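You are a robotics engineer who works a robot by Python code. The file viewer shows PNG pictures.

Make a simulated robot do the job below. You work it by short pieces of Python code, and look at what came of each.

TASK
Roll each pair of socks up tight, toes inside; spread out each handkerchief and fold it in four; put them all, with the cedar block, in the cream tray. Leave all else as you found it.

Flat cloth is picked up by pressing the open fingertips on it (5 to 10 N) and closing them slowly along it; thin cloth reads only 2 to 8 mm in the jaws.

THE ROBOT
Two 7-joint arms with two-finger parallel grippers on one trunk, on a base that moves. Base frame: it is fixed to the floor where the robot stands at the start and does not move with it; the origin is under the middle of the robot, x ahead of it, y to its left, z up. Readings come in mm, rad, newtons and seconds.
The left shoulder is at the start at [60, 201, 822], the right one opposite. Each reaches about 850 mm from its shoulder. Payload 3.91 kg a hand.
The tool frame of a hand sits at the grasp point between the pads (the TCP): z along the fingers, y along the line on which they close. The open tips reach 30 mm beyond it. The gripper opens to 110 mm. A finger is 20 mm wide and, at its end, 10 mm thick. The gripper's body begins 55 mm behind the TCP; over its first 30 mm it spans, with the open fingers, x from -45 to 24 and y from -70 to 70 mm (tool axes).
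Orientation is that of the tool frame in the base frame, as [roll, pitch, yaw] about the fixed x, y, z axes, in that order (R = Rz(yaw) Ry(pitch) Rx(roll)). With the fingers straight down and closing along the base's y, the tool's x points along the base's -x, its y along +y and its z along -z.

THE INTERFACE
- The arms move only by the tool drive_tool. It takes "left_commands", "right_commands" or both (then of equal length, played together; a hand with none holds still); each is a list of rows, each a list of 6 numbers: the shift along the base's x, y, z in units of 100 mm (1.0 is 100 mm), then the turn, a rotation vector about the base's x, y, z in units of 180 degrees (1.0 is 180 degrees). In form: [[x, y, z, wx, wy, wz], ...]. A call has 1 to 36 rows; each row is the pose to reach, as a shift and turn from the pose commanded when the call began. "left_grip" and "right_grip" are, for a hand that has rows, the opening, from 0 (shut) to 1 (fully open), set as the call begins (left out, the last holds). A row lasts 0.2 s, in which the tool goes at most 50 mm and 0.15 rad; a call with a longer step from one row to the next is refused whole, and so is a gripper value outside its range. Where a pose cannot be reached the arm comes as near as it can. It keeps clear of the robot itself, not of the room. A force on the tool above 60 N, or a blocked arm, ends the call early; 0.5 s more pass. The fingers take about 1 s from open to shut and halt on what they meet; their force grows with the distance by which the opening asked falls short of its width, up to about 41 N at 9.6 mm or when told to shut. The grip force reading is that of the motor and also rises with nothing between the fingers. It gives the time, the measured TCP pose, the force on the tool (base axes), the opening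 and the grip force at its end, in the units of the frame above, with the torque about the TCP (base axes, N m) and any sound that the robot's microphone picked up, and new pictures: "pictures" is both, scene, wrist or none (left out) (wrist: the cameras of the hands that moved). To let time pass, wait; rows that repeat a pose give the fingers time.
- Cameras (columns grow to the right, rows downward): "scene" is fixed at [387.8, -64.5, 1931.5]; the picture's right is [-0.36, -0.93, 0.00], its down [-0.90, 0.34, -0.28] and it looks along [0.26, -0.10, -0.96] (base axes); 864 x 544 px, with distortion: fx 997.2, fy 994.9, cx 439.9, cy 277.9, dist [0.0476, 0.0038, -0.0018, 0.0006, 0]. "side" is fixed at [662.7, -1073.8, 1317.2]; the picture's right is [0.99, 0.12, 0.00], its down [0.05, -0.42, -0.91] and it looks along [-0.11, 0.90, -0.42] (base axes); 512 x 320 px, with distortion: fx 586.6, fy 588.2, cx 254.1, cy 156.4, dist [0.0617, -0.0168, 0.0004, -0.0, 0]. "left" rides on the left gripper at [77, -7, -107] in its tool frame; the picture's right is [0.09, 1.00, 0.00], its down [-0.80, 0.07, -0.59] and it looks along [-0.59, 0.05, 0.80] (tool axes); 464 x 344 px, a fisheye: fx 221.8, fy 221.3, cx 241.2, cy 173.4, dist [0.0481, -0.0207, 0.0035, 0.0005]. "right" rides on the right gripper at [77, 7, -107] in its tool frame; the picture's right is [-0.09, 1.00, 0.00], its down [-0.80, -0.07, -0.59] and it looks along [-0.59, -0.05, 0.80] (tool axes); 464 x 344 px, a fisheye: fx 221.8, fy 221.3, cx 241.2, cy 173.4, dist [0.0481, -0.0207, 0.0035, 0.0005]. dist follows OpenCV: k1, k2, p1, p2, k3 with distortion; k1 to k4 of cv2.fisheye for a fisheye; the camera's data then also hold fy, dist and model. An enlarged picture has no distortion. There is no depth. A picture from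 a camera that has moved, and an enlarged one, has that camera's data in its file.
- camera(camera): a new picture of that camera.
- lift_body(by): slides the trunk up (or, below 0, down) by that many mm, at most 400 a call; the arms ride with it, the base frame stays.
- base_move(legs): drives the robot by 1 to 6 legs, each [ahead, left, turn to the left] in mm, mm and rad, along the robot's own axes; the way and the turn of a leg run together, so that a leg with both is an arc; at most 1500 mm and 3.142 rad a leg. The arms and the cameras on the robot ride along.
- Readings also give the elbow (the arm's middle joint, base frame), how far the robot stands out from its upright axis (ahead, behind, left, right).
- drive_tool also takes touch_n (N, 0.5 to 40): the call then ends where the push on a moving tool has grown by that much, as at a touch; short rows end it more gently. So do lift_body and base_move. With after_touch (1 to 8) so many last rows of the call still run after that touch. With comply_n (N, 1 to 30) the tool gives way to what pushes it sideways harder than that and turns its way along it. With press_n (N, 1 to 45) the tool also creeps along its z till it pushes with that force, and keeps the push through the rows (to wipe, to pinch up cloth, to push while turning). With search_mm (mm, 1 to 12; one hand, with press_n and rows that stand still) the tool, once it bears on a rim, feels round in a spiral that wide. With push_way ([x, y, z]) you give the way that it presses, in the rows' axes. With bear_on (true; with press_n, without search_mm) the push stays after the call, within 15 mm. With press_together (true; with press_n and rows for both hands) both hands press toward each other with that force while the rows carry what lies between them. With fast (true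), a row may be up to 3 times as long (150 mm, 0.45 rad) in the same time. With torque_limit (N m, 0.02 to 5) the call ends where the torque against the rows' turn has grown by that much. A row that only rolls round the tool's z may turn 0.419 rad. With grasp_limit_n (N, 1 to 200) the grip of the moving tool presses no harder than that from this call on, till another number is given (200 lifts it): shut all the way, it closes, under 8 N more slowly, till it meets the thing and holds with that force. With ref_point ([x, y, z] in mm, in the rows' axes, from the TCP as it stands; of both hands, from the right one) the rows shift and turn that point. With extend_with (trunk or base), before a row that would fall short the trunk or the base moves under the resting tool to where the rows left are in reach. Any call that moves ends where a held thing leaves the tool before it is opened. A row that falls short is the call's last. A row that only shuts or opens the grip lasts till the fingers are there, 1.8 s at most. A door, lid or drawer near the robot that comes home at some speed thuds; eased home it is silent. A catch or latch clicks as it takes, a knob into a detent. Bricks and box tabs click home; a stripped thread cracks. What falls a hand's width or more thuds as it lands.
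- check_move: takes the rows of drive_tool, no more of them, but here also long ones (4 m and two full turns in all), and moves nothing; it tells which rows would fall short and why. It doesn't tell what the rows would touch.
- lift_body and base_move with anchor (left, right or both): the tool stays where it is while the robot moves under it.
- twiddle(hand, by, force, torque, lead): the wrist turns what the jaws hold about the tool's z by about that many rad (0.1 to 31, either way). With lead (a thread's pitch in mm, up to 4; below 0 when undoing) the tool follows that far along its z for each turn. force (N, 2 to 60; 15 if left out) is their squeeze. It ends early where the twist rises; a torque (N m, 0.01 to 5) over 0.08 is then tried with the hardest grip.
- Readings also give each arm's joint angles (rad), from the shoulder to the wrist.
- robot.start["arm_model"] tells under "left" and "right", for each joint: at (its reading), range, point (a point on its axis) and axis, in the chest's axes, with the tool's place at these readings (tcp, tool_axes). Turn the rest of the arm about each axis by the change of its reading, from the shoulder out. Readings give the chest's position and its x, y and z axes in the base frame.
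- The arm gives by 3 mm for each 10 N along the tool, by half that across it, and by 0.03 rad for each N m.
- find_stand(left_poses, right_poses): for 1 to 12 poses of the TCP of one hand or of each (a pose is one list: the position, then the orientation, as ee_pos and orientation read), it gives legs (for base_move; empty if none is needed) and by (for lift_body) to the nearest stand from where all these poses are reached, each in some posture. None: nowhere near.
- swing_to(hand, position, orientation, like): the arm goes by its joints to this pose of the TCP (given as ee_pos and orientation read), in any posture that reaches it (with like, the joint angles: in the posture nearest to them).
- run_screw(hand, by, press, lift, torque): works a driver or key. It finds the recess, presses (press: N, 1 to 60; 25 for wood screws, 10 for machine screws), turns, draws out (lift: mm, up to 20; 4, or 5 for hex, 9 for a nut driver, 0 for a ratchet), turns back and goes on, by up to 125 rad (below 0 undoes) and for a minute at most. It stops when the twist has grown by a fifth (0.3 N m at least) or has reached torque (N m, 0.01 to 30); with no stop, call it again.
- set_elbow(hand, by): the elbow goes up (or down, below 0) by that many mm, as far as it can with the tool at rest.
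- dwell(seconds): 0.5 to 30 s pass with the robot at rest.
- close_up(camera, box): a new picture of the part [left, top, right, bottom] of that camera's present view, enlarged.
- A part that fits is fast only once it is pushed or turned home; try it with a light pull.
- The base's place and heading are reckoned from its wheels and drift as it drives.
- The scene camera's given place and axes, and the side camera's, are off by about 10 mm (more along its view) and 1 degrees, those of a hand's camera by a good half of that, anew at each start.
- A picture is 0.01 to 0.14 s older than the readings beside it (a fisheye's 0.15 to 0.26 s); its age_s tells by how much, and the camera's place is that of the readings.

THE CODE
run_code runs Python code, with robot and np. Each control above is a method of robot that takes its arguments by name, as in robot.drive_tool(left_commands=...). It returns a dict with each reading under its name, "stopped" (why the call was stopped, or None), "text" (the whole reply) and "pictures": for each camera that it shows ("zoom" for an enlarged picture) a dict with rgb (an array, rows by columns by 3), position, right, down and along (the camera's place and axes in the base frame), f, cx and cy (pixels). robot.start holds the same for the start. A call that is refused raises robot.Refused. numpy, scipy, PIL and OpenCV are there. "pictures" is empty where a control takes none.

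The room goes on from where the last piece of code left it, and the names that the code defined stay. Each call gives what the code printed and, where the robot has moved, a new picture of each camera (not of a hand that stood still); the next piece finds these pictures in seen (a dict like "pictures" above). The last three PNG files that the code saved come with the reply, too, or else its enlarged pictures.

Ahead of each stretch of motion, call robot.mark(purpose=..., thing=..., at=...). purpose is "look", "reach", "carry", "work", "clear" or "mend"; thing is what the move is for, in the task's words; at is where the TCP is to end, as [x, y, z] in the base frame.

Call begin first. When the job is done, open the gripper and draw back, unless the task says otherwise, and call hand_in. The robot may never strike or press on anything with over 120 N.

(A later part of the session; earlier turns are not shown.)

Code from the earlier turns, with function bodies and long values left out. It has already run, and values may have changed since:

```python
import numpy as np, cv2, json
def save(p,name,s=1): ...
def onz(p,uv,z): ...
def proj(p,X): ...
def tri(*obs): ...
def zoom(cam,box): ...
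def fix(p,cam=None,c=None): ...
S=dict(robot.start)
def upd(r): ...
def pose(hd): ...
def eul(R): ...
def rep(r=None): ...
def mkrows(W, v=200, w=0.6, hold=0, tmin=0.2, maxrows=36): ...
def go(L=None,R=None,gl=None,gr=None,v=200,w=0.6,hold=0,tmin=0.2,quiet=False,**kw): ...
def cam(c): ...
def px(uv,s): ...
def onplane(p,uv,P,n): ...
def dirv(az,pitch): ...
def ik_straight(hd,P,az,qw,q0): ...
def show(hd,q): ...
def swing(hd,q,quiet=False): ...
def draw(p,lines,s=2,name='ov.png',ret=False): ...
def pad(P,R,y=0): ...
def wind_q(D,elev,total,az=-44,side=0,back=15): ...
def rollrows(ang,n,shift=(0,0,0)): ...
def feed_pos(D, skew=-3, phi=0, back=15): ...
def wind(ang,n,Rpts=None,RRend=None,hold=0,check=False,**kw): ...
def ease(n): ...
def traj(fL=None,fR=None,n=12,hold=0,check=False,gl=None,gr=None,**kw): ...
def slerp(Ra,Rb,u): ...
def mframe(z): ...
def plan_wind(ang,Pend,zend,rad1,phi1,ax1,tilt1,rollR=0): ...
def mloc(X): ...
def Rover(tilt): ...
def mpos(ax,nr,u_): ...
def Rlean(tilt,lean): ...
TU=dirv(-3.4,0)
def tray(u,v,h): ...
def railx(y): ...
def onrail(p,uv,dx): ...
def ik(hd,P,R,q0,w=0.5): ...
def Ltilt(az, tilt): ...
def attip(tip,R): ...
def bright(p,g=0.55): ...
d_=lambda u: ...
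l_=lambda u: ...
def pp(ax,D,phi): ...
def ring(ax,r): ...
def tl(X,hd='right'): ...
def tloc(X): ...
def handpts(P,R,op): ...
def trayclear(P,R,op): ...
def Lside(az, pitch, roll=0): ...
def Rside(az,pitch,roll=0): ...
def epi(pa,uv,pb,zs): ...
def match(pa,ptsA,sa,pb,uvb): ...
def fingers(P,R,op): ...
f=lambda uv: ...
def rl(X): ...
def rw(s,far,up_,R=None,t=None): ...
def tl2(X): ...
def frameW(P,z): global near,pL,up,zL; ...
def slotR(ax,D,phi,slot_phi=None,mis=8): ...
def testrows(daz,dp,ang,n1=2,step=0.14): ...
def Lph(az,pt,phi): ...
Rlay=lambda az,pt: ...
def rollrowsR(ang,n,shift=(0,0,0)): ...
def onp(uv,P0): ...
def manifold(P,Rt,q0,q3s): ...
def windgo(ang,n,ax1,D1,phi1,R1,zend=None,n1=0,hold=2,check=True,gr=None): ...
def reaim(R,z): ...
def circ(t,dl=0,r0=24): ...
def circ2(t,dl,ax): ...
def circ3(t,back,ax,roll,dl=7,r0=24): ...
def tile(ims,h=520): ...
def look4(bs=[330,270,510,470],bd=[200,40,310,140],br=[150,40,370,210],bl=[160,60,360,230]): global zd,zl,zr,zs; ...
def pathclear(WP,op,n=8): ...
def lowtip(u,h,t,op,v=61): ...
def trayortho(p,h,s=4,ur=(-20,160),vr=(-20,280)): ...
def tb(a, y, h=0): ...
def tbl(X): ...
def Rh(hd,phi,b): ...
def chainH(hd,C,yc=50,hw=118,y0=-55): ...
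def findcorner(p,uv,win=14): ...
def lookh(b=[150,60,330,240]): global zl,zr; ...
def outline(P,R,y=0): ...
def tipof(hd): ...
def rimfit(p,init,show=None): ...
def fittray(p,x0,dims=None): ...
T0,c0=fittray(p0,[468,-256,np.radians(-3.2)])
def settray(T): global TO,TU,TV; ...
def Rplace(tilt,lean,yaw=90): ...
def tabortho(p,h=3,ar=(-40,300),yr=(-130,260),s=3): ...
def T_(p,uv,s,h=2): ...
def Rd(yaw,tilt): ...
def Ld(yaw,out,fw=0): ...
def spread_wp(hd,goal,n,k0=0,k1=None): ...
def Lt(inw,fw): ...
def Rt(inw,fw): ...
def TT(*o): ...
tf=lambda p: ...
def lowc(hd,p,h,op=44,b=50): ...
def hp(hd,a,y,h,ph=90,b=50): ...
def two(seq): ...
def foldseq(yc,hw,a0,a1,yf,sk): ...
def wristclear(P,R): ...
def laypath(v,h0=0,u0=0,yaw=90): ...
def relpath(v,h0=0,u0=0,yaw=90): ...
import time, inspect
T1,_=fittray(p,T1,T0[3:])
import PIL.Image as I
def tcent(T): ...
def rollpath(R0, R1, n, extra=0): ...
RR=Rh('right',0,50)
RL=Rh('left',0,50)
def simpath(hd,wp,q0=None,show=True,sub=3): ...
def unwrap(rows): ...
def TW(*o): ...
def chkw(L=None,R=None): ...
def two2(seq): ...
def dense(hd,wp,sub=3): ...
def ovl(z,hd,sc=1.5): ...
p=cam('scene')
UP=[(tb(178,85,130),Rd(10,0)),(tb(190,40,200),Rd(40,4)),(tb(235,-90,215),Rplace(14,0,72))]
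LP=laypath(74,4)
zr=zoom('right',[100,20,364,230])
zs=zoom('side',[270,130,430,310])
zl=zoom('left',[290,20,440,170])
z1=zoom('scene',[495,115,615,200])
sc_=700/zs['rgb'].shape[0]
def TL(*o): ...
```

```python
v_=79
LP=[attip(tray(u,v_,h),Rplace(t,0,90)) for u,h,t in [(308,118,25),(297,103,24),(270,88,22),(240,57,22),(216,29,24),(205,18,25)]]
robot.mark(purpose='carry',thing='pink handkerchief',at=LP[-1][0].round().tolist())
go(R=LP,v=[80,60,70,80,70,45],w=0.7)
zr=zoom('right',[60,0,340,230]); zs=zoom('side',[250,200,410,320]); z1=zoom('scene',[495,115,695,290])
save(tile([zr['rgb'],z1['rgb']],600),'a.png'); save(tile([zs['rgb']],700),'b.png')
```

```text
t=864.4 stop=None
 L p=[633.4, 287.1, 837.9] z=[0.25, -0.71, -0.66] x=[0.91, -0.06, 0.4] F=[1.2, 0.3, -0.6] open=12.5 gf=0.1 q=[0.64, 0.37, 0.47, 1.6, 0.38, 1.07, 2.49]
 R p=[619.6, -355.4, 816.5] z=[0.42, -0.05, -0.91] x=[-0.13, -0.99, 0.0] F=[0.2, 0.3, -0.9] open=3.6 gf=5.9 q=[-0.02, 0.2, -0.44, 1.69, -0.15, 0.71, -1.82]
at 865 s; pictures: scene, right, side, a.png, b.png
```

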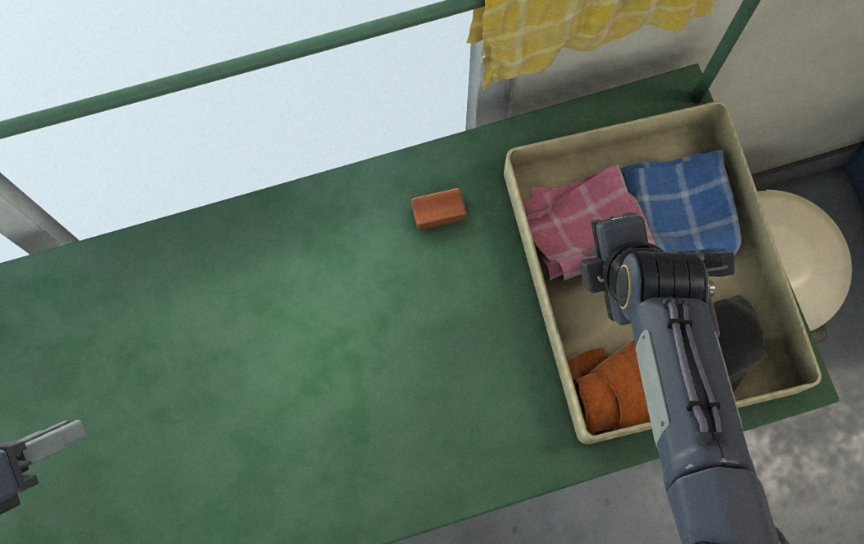

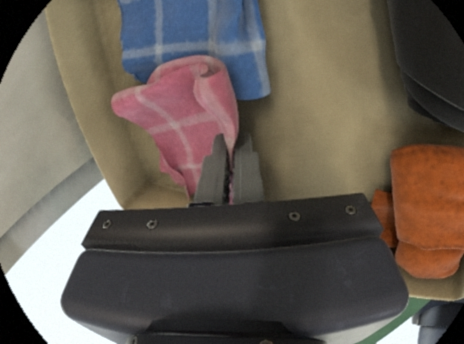

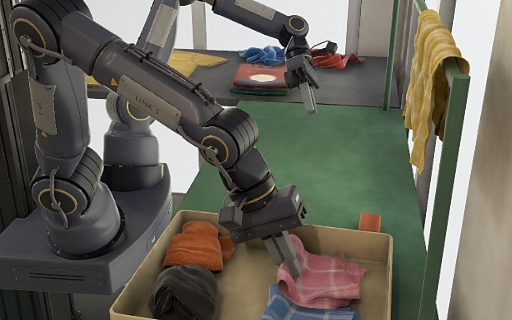

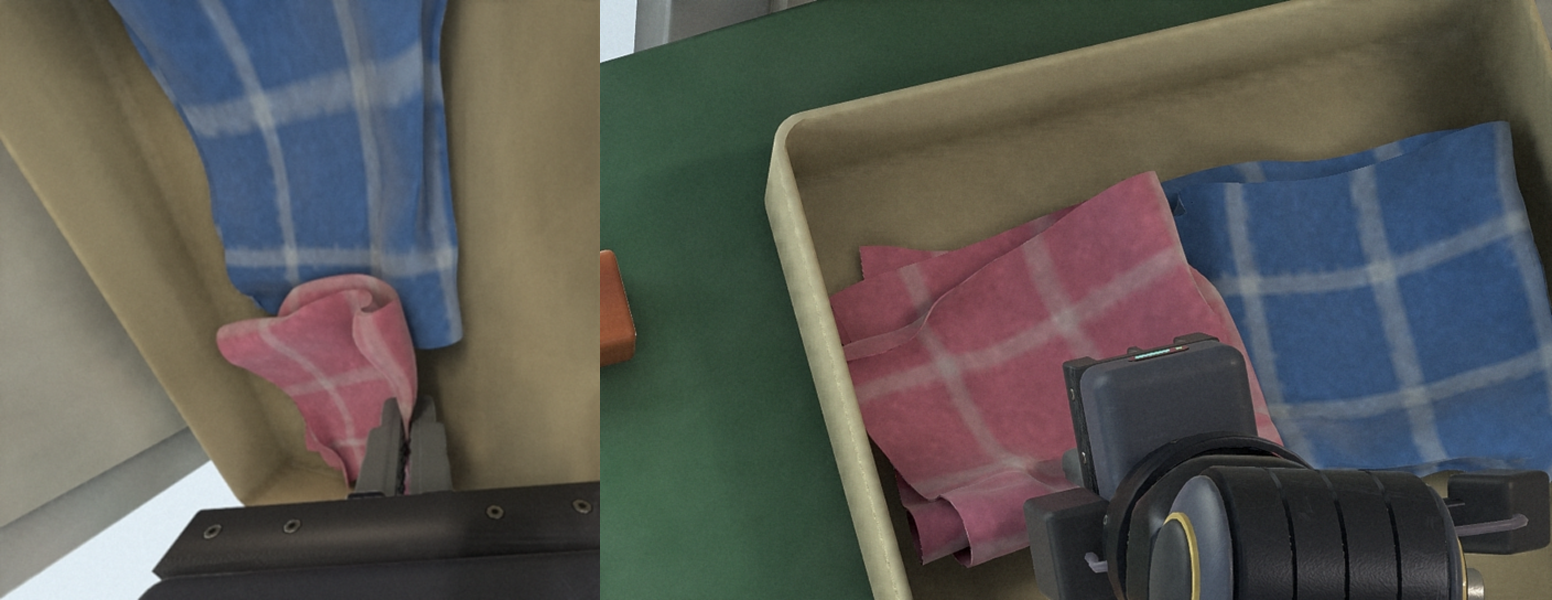

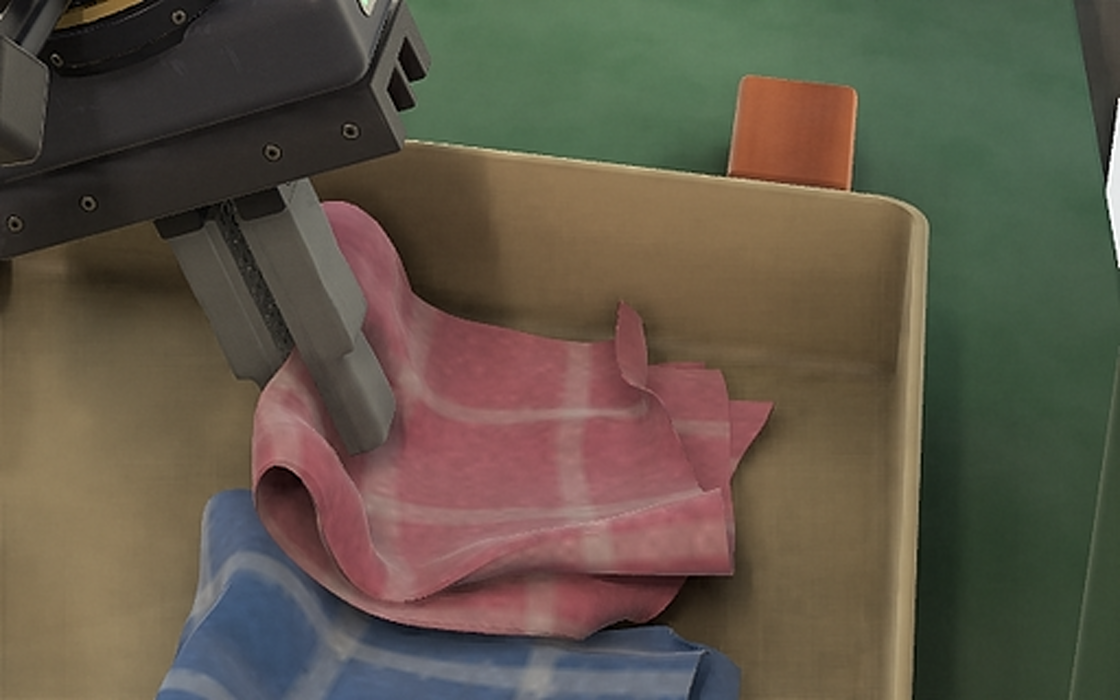

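```python
RP=relpath(v_,2)
robot.mark(purpose='clear',thing='pink handkerchief',at=RP[-1][0].round().tolist())
go(R=RP,gr=34,v=[12,35,40,90,140])
zr=zoom('right',[100,0,380,230]); zs=zoom('side',[230,200,410,320]); z1=zoom('scene',[495,115,695,290])
save(tile([zr['rgb'],z1['rgb']],600),'a.png'); save(tile([zs['rgb']],700),'b.png')
p=cam('scene'); print(fittray(p,T1,T0[3:])[0],T1)
```

```text
t=867.5 stop=None
 L p=[633.4, 287.1, 837.9] z=[0.25, -0.71, -0.66] x=[0.91, -0.06, 0.4] F=[1.3, 0.5, -0.7] open=12.5 gf=0.0 q=[0.64, 0.37, 0.47, 1.6, 0.38, 1.07, 2.49]
 R p=[584.4, -351.2, 937.4] z=[0.26, -0.03, -0.96] x=[-0.12, -0.99, 0.0] F=[-0.2, 0.4, -0.7] open=33.7 gf=0.0 q=[-0.12, 0.1, -0.39, 1.39, -0.25, 1.3, -1.74]
[ 437.54972433 -253.99981869   -0.11750244] [ 438.56410686 -253.71321014   -0.12216267]
at 867 s; pictures: scene, right, side, a.png, b.png
```

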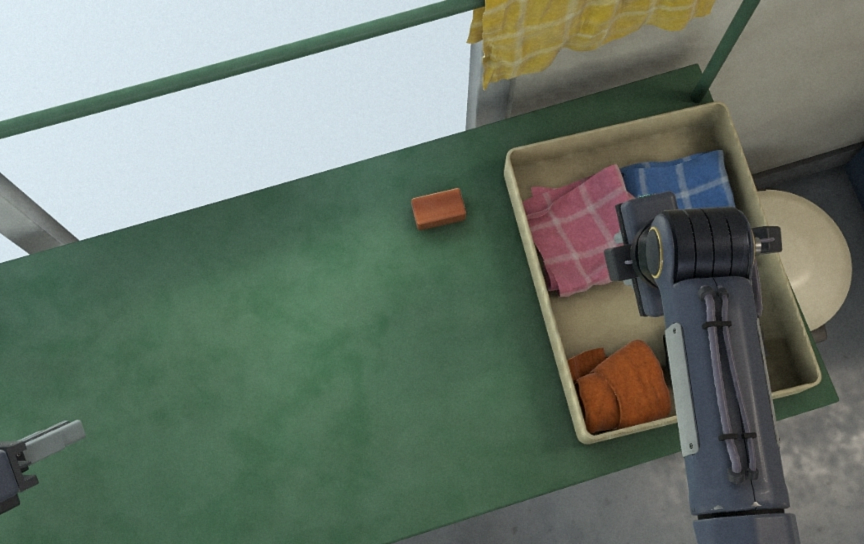

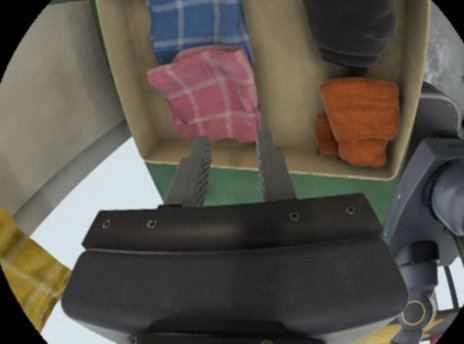

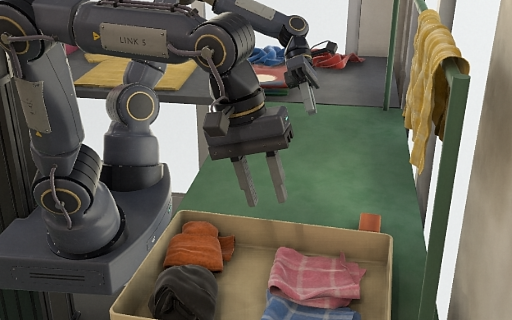

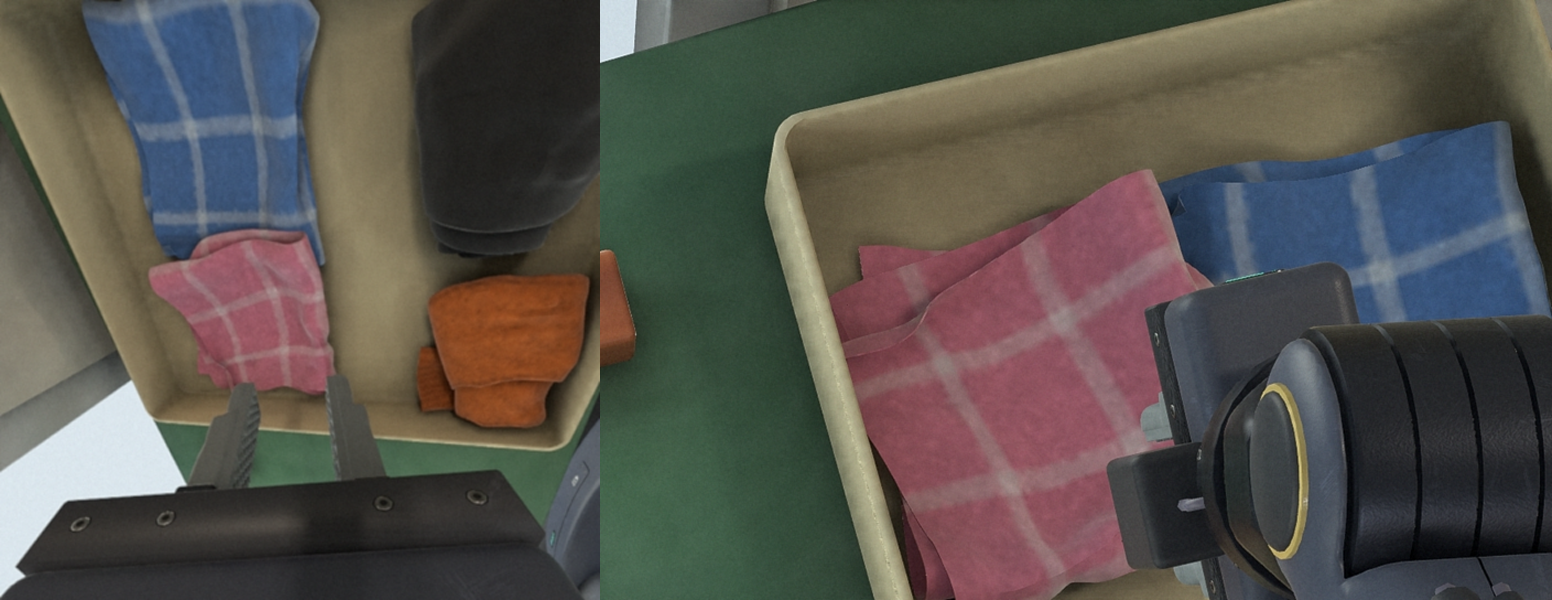

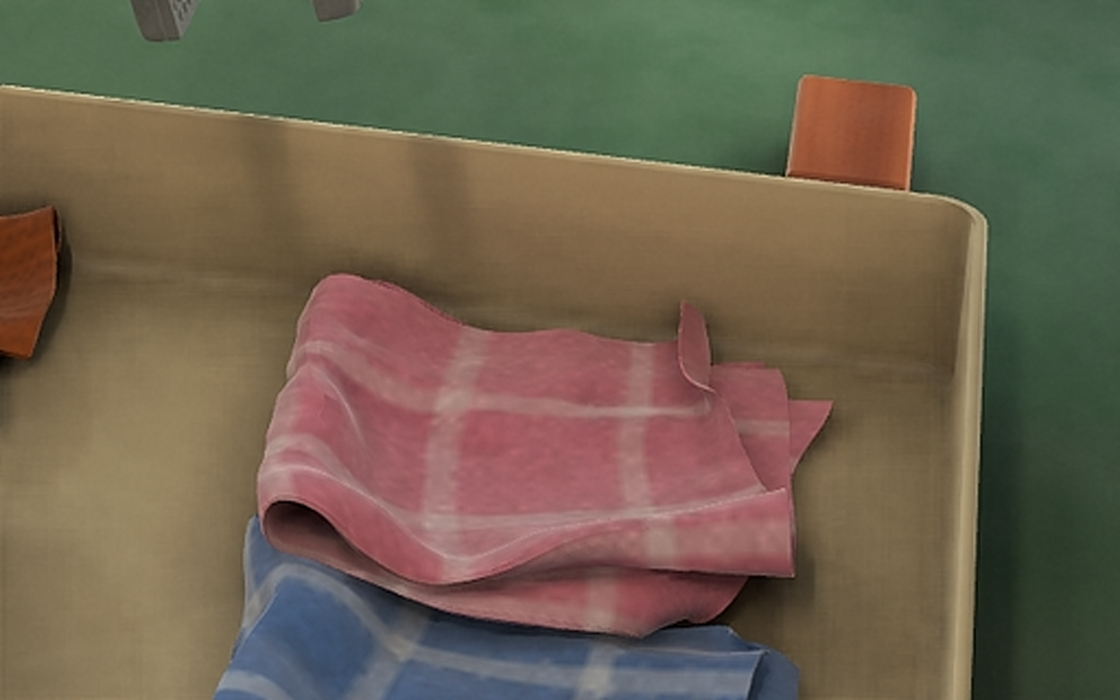

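```python
pr=cam('right'); ps=cam('side')
print('chest LED',TW((pr,(402,198),1),(ps,(168,203),1)))
yL=np.array([780,-257,1014.]); yR=np.array([777,-497,1031.])
gL=attip(yL+[0,-23,11],RL); gR=attip(yR+[0,23,11],RR)
def ps_(w): return [list(map(float,P))+list(map(float,eul(R))) for P,R in w]
print(tbl(yL),tbl(yR))
TKy=two2([(345,-356,108,272,15,36,48),(285,-352,110,296,38,28,45),(215,-338,110,308,58,25,42)])
r=robot.find_stand(left_poses=ps_([gL]+TKy['L']),right_poses=ps_([gR]+TKy['R'])); print(r['text'])
z1=zoom('side',[0,150,260,320]); z2=zoom('right',[330,80,464,344]); save(tile([z1['rgb'],z2['rgb']],560),'a.png')
```

```text
chest LED (array([ 402.5, -202.9,  807.8]), array([2.7, 2.7]))
[ 385. -238.  247.] [ 394. -478.  264.]
code326:9: UserWarning: Gimbal lock detected. Setting third angle to zero since it is not possible to uniquely determine all angles.
  r=robot.find_stand(left_poses=ps_([gL]+TKy['L']),right_poses=ps_([gR]+TKy['R'])); print(r['text'])
legs: [[75.0, -225.0, 0.0]]
by: 0.0
at 867 s; pictures: scene, side, a.png
```

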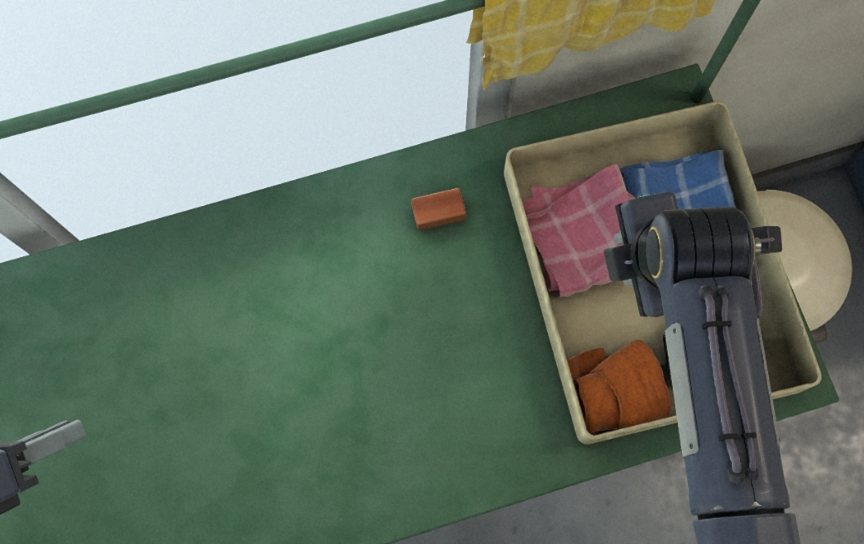

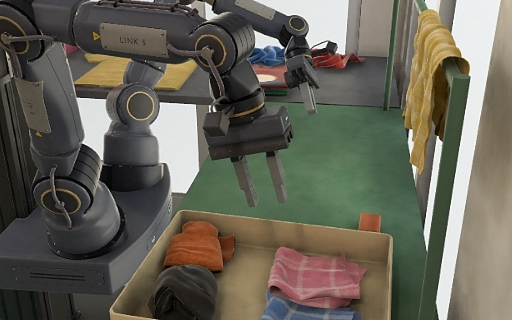

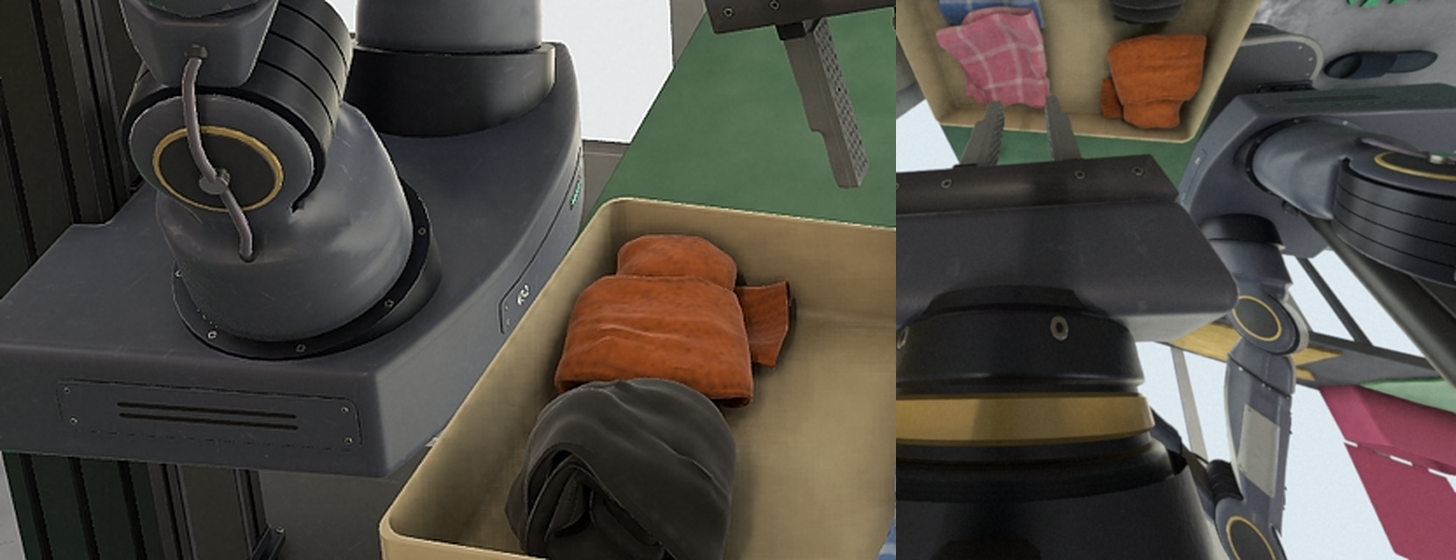

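```python
print('logo',TW((z1,(522,297),1.75),(z2,(302,160),560/464)))
print('corner',TW((z1,(378,372),1.75),(z2,(343,103),560/464)))
print(tb(0,-100),tb(0,-400))
for dy in(-150,-200,-230):
    ch0=list(S['chest position']); S['chest position']=[ch0[0],ch0[1]+dy,ch0[2]]
    print(dy)
    for hd,g,T_k,q0 in(('left',gL,TKy['L'],[.7,.6,.4,1.4,-.5,.4,.3]),('right',gR,TKy['R'],[-1,.88,-1.4,1.1,0,.75,1.2])):
        _=simpath(hd,[g]+T_k,ik(hd,g[0],g[1],np.array(q0))[0],sub=2)
    S['chest position']=ch0
```

```text
logo (array([306.5, -23.7, 609.4]), array([0.3, 0.3]))
corner (array([ 289.5, -203. ,  664.1]), array([15.1, 15.1]))
[402.94070599 -99.87193572 767.        ] [ 387.76282397 -399.48774287  767.        ]
-150
l [-0.5   0.73  0.17  1.32 -0.29 -0.23 -0.11] 0.0 elbow [ 391.   92. 1096.] wrist [ 612. -123. 1025.]
l [-0.07  0.75  0.84  1.27 -0.29  0.23 -0.27] 0.0 elbow [ 424.  176. 1059.] wrist [ 619.  -73. 1074.]
l [-0.05  0.68  0.91  1.2  -0.1   0.6  -0.06] 0.0 elbow [ 405.  188. 1073.] wrist [ 606.  -49. 1129.]
l [0.   0.55 0.93 1.28 0.07 0.78 0.2 ] 0.0 elbow [ 370.  207. 1092.] wrist [ 570.  -28. 1157.]
r [-0.12  0.72 -1.33  1.1  -1.06 -1.63  1.48] 0.0 elbow [ 416. -358. 1069.] wrist [ 594. -613. 1042.]
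r [-0.15  0.65 -1.44  1.09 -1.26 -1.75  1.71] 0.0 elbow [ 397. -359. 1085.] wrist [ 556. -626. 1083.]
r [-0.12  0.57 -1.48  0.88 -1.5  -1.96  2.14] 0.0 elbow [ 377. -372. 1096.] wrist [ 533. -632. 1163.]
r [ 0.14  0.3  -0.66  0.8  -2.19 -1.96  2.53] 0.0 elbow [ 294. -419. 1121.] wrist [ 510. -625. 1206.]
-200
l [-0.3   0.65  0.34  1.42 -0.41 -0.23 -0.09] 0.0 elbow [ 389.   91. 1095.] wrist [ 612. -123. 1025.]
l [ 0.13  0.74  1.02  1.35 -0.37  0.28 -0.27] 0.0 elbow [ 419.  171. 1046.] wrist [ 619.  -73. 1074.]
l [ 0.16  0.67  1.1   1.27 -0.17  0.65 -0.06] 0.0 elbow [ 400.  180. 1060.] wrist [ 606.  -49. 1129.]
l [0.24 0.54 1.15 1.33 0.01 0.84 0.19] 0.0 elbow [ 362.  196. 1080.] wrist [ 570.  -28. 1157.]
r [-0.29  0.65 -1.3   1.25 -1.16 -1.51  1.4 ] 0.0 elbow [ 389. -383. 1096.] wrist [ 594. -613. 1042.]
r [-0.37  0.57 -1.43  1.25 -1.4  -1.6   1.65] 0.0 elbow [ 365. -382. 1112.] wrist [ 556. -626. 1083.]
r [-0.4   0.52 -1.55  1.06 -1.65 -1.84  2.11] 0.0 elbow [ 349. -385. 1120.] wrist [ 533. -632. 1163.]
r [-0.44  0.35 -1.35  0.99 -2.02 -1.96  2.46] 0.0 elbow [ 299. -408. 1138.] wrist [ 510. -625. 1206.]
-230
l [-0.17  0.62  0.45  1.46 -0.51 -0.22 -0.05] 0.0 elbow [ 387.   90. 1092.] wrist [ 612. -123. 1025.]
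l [ 0.26  0.75  1.14  1.38 -0.43  0.32 -0.26] 0.0 elbow [ 416.  167. 1034.] wrist [ 619.  -73. 1074.]
l [ 0.29  0.68  1.23  1.29 -0.23  0.69 -0.05] 0.0 elbow [ 397.  174. 1048.] wrist [ 606.  -49. 1129.]
l [ 0.38  0.56  1.29  1.35 -0.04  0.88  0.2 ] 0.0 elbow [ 359.  188. 1068.] wrist [ 570.  -28. 1157.]
r [-0.39  0.61 -1.28  1.33 -1.2  -1.43  1.36] 0.0 elbow [ 373. -401. 1108.] wrist [ 594. -613. 1042.]
r [-0.49  0.53 -1.43  1.33 -1.46 -1.51  1.63] 0.0 elbow [ 345. -400. 1124.] wrist [ 556. -626. 1083.]
r [-0.56  0.49 -1.57  1.15 -1.73 -1.75  2.11] 0.0 elbow [ 328. -400. 1132.] wrist [ 533. -632. 1163.]
r [-0.66  0.41 -1.6   1.08 -1.95 -1.96  2.44] 0.0 elbow [ 300. -406. 1142.] wrist [ 510. -625. 1206.]
at 867 s; pictures: none, as the robot has not moved
```

```python
z2=zoom('right',[380,30,464,140]); 
im=z2['rgb'].astype(float); im=np.clip((im/255)**0.7*255,0,255).astype(np.uint8)
im=cv2.resize(im,None,fx=2,fy=2,interpolation=cv2.INTER_CUBIC)
for x in range(-300,700,100):
    for y in range(-1000,0,100):
        uv=proj(fix(z2),np.array([[x,y,0.]]))[0]*2
        if 0<uv[0]<928 and 0<uv[1]<928:
            cv2.circle(im,(int(uv[0]),int(uv[1])),2,(255,0,0),-1); cv2.putText(im,'%d,%d'%(x//100,y//100),(int(uv[0])+2,int(uv[1])-2),0,.36,(255,255,0),1,cv2.LINE_AA)
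I.fromarray(im).save('a.png')
```

```text
Traceback (most recent call last):
  File "code328", line 8, in <module>
    if 0<uv[0]<928 and 0<uv[1]<928:
         ~~^^^
IndexError: invalid index to scalar variable.
at 867 s; pictures: 1308_zoom.png
```

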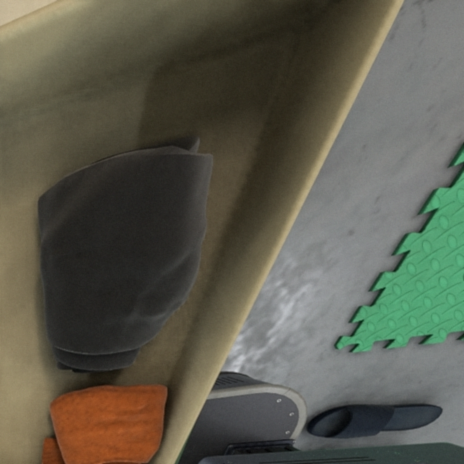

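```python
f2=fix(z2)
for n,uv,z in[('slipper toe',(307,428),15),('slipper heel',(442,412),10),('slipper top',(360,405),40),('mat corner',(337,345),5),('mat a',(464,148),5),('mat b',(464,335),5),('base corner',(303,398),250),('base corner',(303,398),200),('base corner',(303,398),300),('base side',(215,390),250)]:
    print(n,onz(f2,uv,z).round())
z3=zoom('scene',[700,150,864,544]); save(tile([z3['rgb']],600),'a.png')
```

```text
slipper toe [-303.   39.   15.]
slipper heel [-577.   27.   10.]
slipper top [-367.  -31.   40.]
mat corner [-265. -199.    5.]
mat a [-283. -530.    5.]
mat b [-498. -175.    5.]
base corner [ -71. -145.  250.]
base corner [-109. -128.  200.]
base corner [ -33. -163.  300.]
base side [ 107. -192.  250.]
at 867 s; pictures: a.png
```

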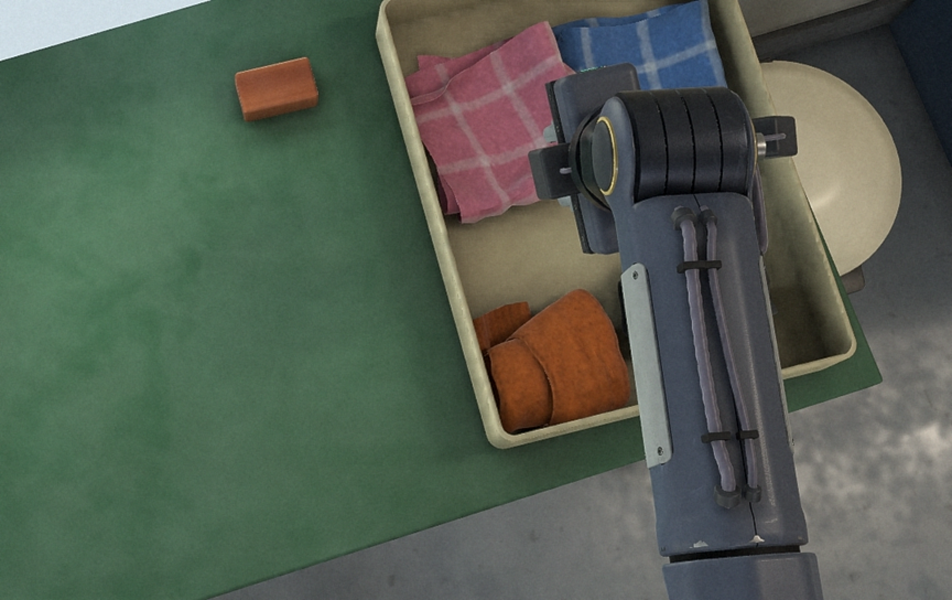

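```python
pre=cam('scene'); zpre=zoom('scene',[0,380,140,520]); Lpre=pose('left')
robot.mark(purpose='reach',thing='yellow handkerchief',at=gR[0].round().tolist())
r=upd(robot.base_move(legs=[[0,-230,0]])); rep(); print(S['robot x, y, heading'],S['chest position'])
```

```text
t=869.5 stop=None
 L p=[633.9, 57.7, 837.9] z=[0.25, -0.71, -0.66] x=[0.91, -0.06, 0.4] F=[1.4, 0.3, -0.2] open=12.5 gf=0.1 q=[0.64, 0.37, 0.47, 1.6, 0.38, 1.07, 2.49]
 R p=[585.5, -580.5, 936.8] z=[0.26, -0.03, -0.96] x=[-0.12, -0.99, 0.0] F=[-0.1, 0.4, -0.8] open=33.7 gf=0.0 q=[-0.12, 0.11, -0.39, 1.39, -0.25, 1.3, -1.74]
[133.7, -172.8, 0.003] [135.7, -174.8, 821.8]
at 870 s; pictures: scene, right, left, side, 1311_zoom.png
```

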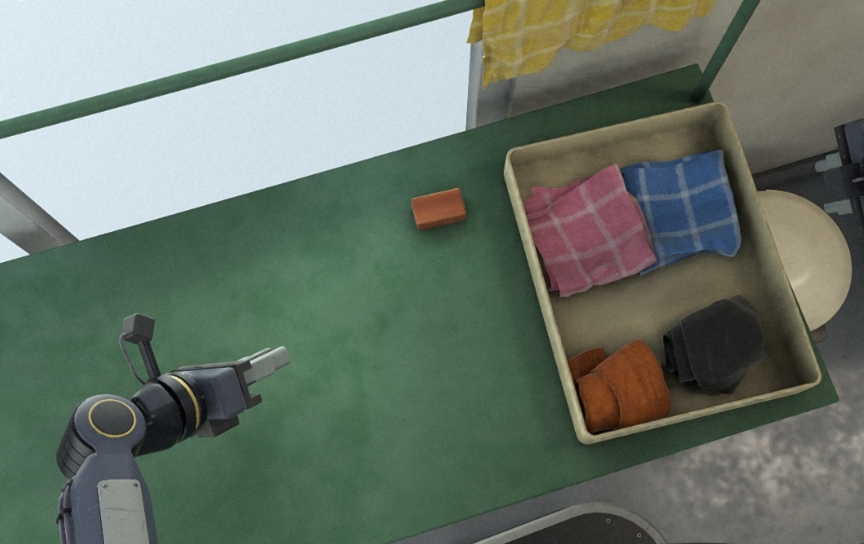

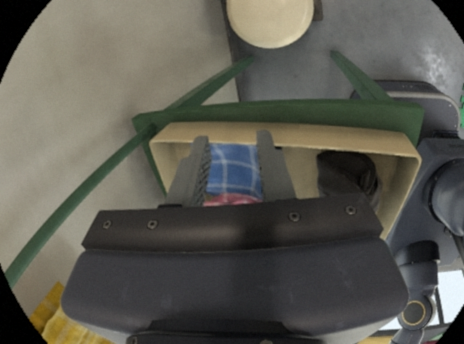

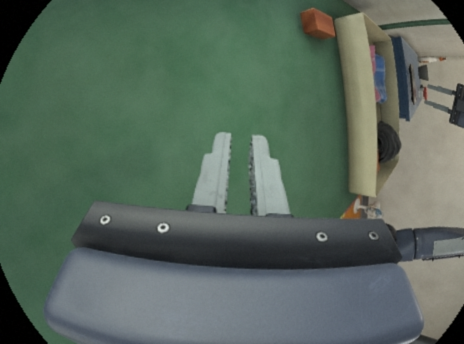

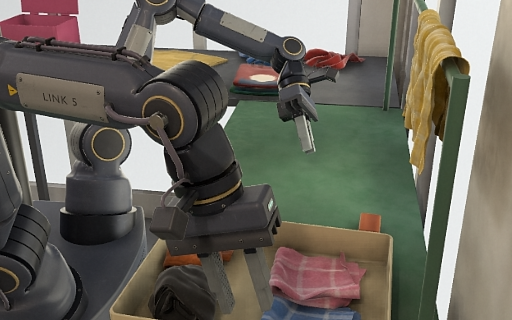

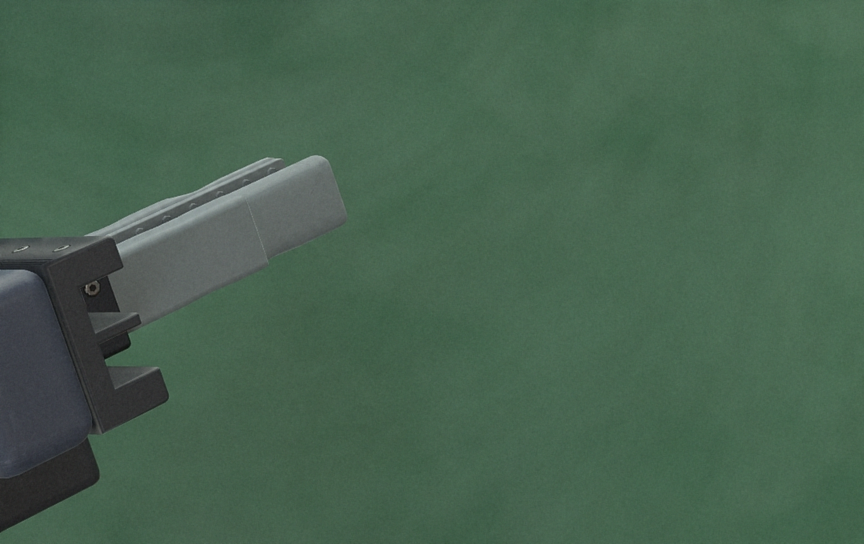

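```python
pL=(gL[0]-45*RL[:,2],RL); pR=(gR[0]-45*RR[:,2],RR)
n=6; us=np.arange(1,n+1)/n
RsL,a_=rollpath(pose('left')[1],RL,n,1); RsR,b_=rollpath(pose('right')[1],RR,n,0); print(a_,b_)
PL0=pose('left')[0]; PR0=pose('right')[0]
WL=[(PL0+(pL[0]-PL0)*np.array([u**1.6,u,np.sin(u*np.pi/2)]),R_) for u,R_ in zip(us,RsL)]
WR=[(PR0+(pR[0]-PR0)*np.array([u**1.3,u,u]),R_) for u,R_ in zip(us,RsR)]
TKy=two2([(345,-356,108,272,15,40,48),(285,-352,108,296,38,32,46),(215,-330,108,306,58,27,44)])
_=simpath('left',WL+[gL]+TKy['L']); _=simpath('right',WR+[gR]+TKy['R'])
chkw(dense('left',WL+[gL]+TKy['L'],3),dense('right',WR+[gR]+TKy['R'],3))
```

```text
226.8756737910049 55.72203109374906
l [0.69 0.31 0.66 1.67 0.46 0.92 1.9 ] 0.0 elbow [ 273.  200. 1101.] wrist [ 569.  158. 1001.]
l [0.74 0.3  0.87 1.71 0.51 0.75 1.33] 0.0 elbow [ 266.  201. 1103.] wrist [ 560.  114. 1026.]
l [0.74 0.35 1.07 1.72 0.42 0.51 0.82] 0.0 elbow [ 279.  211. 1093.] wrist [ 556.   66. 1043.]
l [0.63 0.45 1.16 1.71 0.16 0.26 0.42] 0.0 elbow [ 313.  214. 1077.] wrist [ 558.   16. 1049.]
l [ 0.4   0.51  1.04  1.68 -0.17  0.03  0.11] 0.0 elbow [ 346.  190. 1076.] wrist [ 566.  -37. 1044.]
l [ 0.02  0.53  0.65  1.63 -0.35 -0.23 -0.27] 0.0 elbow [ 365.  131. 1094.] wrist [ 579.  -93. 1025.]
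l [-0.1   0.65  0.57  1.46 -0.32 -0.19 -0.3 ] 0.0 elbow [ 396.  102. 1083.] wrist [ 612. -123. 1025.]
l [ 0.16  0.64  0.95  1.41 -0.26  0.24 -0.31] 0.0 elbow [ 392.  151. 1066.] wrist [ 606.  -82. 1077.]
l [ 0.18  0.56  1.01  1.31 -0.07  0.66 -0.1 ] 0.0 elbow [ 370.  157. 1080.] wrist [ 594.  -58. 1138.]
l [0.31 0.45 1.09 1.35 0.15 0.9  0.09] 0.0 elbow [ 333.  175. 1092.] wrist [ 567.  -25. 1162.]
r [-0.08  0.06 -0.41  1.4  -0.04  1.19 -1.7 ] 0.0 elbow [ 216. -489. 1140.] wrist [ 513. -592. 1134.]
r [-0.04  0.05 -0.42  1.41  0.22  1.1  -1.7 ] 0.0 elbow [ 212. -491. 1140.] wrist [ 503. -610. 1128.]
r [ 0.01  0.07 -0.44  1.43  0.53  1.05 -1.74] 0.0 elbow [ 218. -491. 1139.] wrist [ 502. -624. 1114.]
r [ 0.07  0.11 -0.43  1.43  0.86  1.04 -1.8 ] 0.0 elbow [ 233. -493. 1137.] wrist [ 510. -635. 1094.]
r [ 0.13  0.18 -0.4   1.43  1.18  1.07 -1.84] 0.0 elbow [ 256. -497. 1132.] wrist [ 529. -640. 1069.]
r [ 0.19  0.28 -0.35  1.39  1.48  1.14 -1.85] 0.0 elbow [ 286. -503. 1121.] wrist [ 558. -640. 1042.]
r [ 0.14  0.35 -0.32  1.33  1.49  1.06 -1.84] 0.0 elbow [ 310. -499. 1115.] wrist [ 594. -613. 1042.]
r [ 0.09  0.24 -0.4   1.33  1.2   1.13 -1.46] 0.0 elbow [ 275. -495. 1128.] wrist [ 556. -626. 1083.]
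r [-0.01  0.17 -0.45  1.16  0.83  1.38 -0.86] 0.0 elbow [ 252. -489. 1135.] wrist [ 531. -627. 1165.]
r [-0.09  0.1  -0.43  1.11  0.64  1.63 -0.47] 0.0 elbow [ 229. -488. 1139.] wrist [ 508. -609. 1208.]
every row is in reach
at 870 s; pictures: scene, side
```

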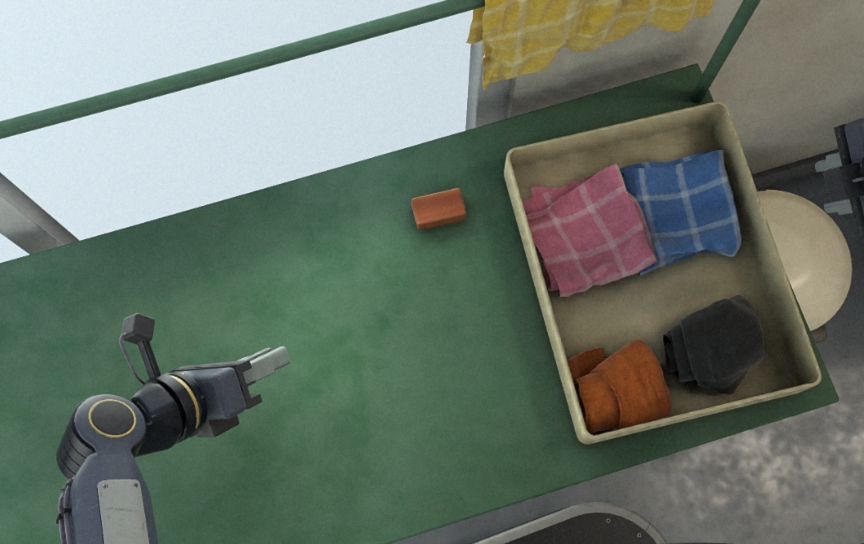

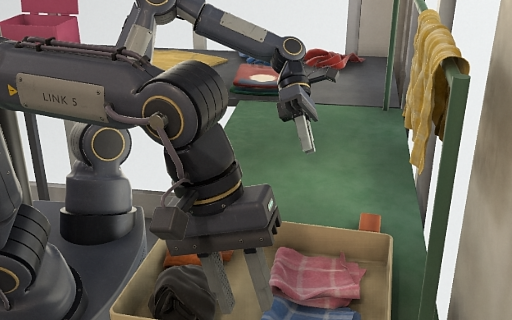

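```python
rows=mkrows({'left':WL,'right':WR},v=200,w=0.68); print(len(rows['left']))
robot.mark(purpose='reach',thing='yellow handkerchief',at=gR[0].round().tolist())
r=upd(robot.drive_tool(left_commands=unwrap(rows['left']).tolist(),right_commands=rows['right'].tolist(),left_grip=46/110,right_grip=46/110)); rep()
print([l for l in r['text'].split('\n') if any(k in l for k in('leant','reach','stopped','elbow'))])
lookh([130,40,350,260]); zs=zoom('scene',[450,0,750,150]); save(tile([zs['rgb']],816),'b.png')
```

```text
31
t=876.3 stop=None
 L p=[725.1, -229.1, 1024.8] z=[0.73, -0.68, 0.0] x=[0.0, 0.0, -1.0] F=[1.3, 0.4, -0.5] open=45.5 gf=0.0 q=[0.05, 0.54, 0.7, 1.63, -0.3, -0.22, -0.33]
 R p=[716.9, -519.8, 1042.1] z=[0.81, 0.59, -0.0] x=[-0.0, 0.0, -1.0] F=[-0.4, -0.4, -2.4] open=45.5 gf=0.0 q=[0.19, 0.26, -0.34, 1.4, 1.47, 1.13, -1.86]
['left_elbow: [366.0, 135.0, 1092.0]', 'right_elbow: [282.0, -504.0, 1122.0]']
at 876 s; pictures: scene, right, left, side, a.png, b.png
```

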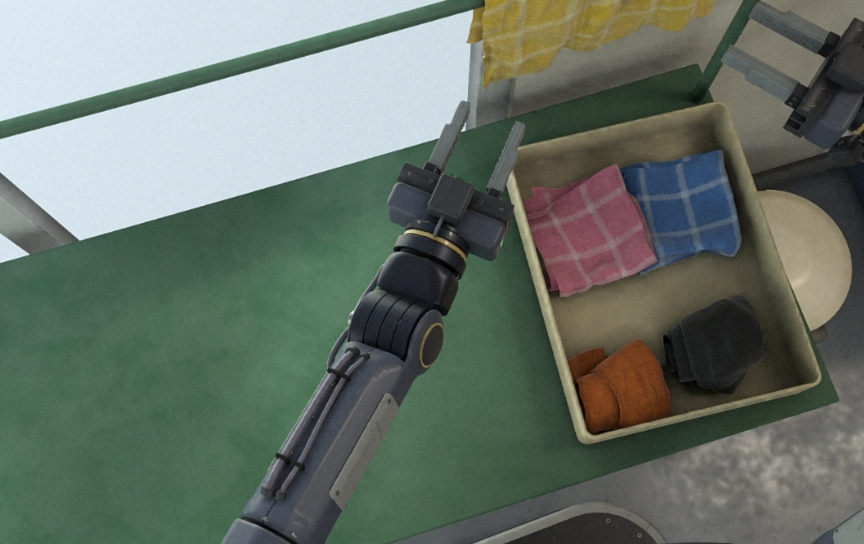

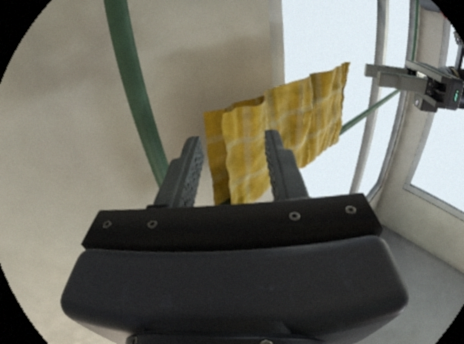

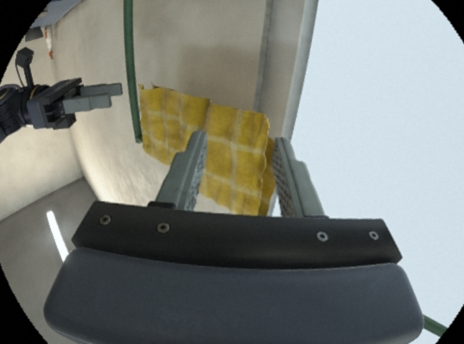

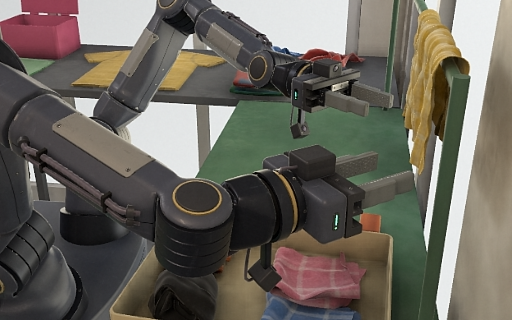

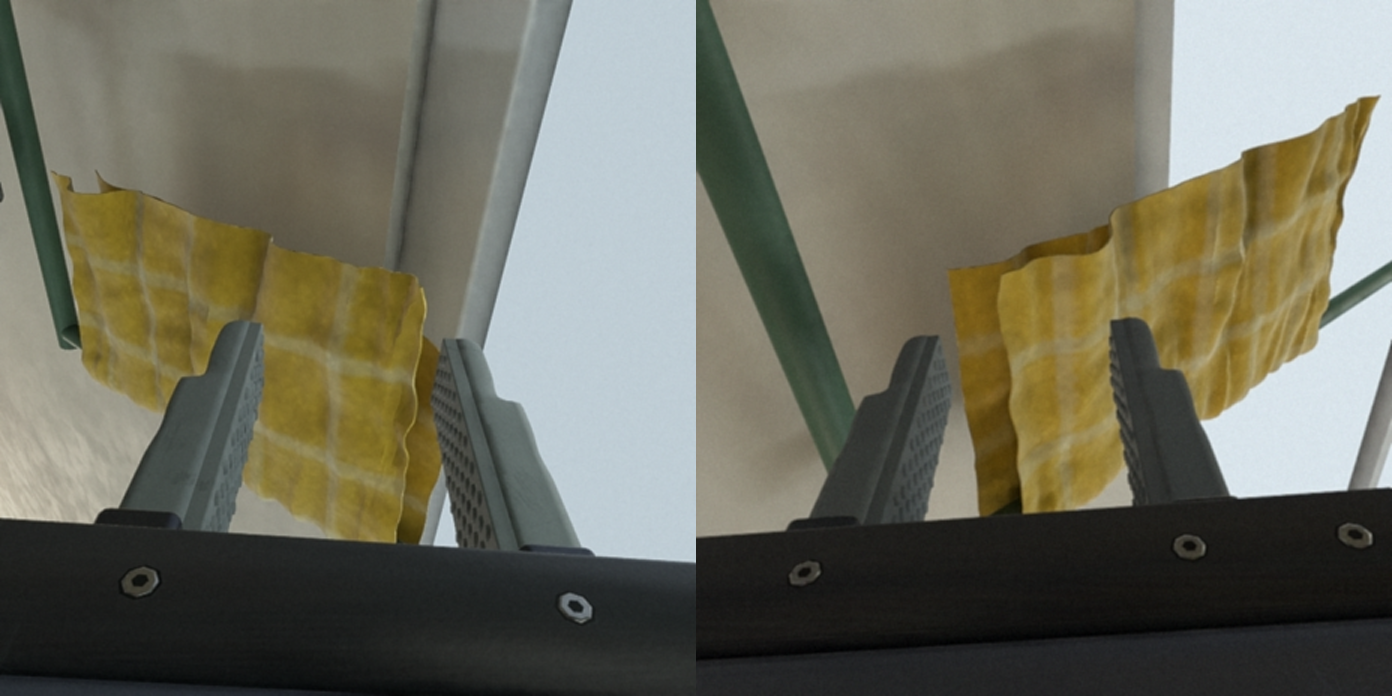

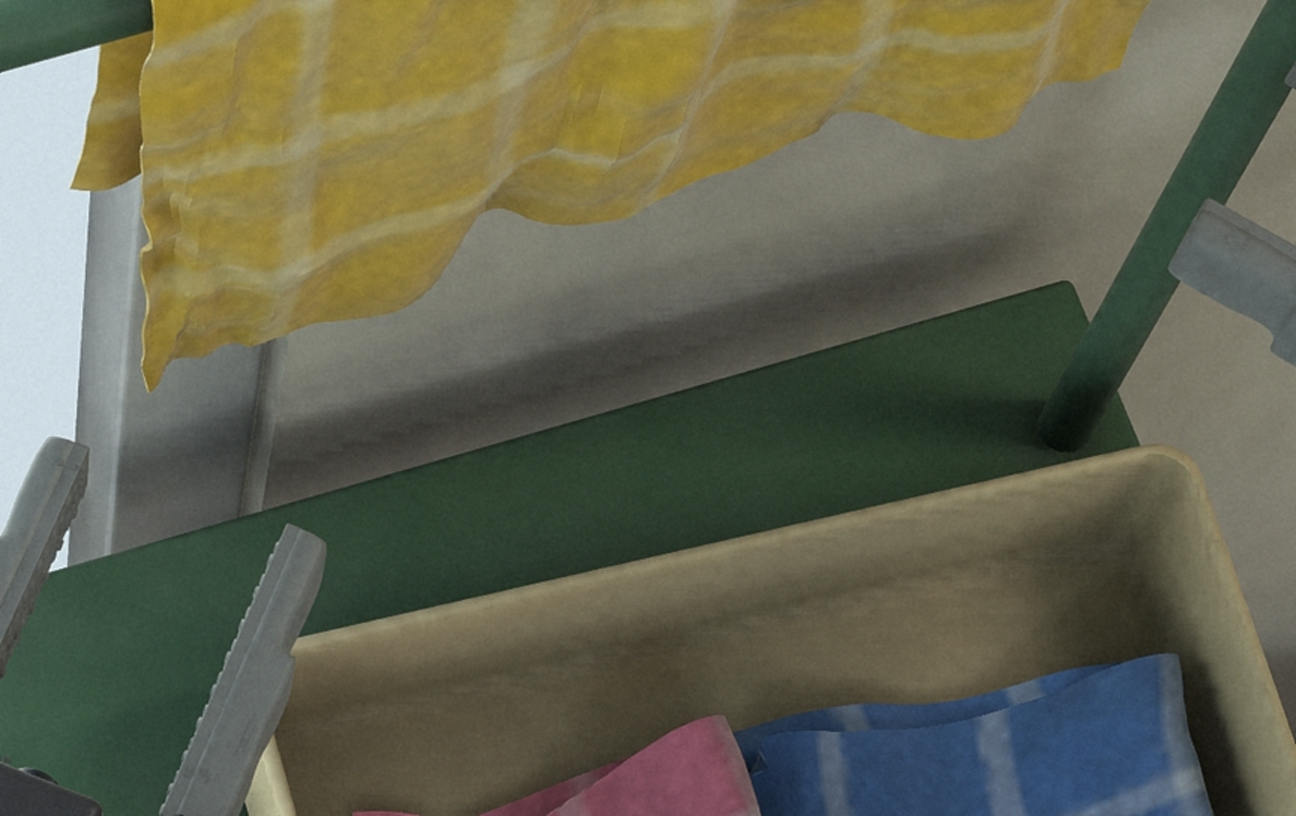

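```python
z2l=zoom('left',[220,95,290,165]); z2r=zoom('right',[195,85,265,155])
z3l=zoom('left',[125,70,195,140]); z3r=zoom('right',[290,50,360,120]); z4=zoom('side',[385,70,475,180])
save(tile([z2l['rgb'],z3r['rgb']],696),'a.png'); save(tile([z3l['rgb'],z2r['rgb']],696),'b.png'); save(tile([z4['rgb']],640),'c.png')
```

```text
at 876 s; pictures: a.png, b.png, c.png
```

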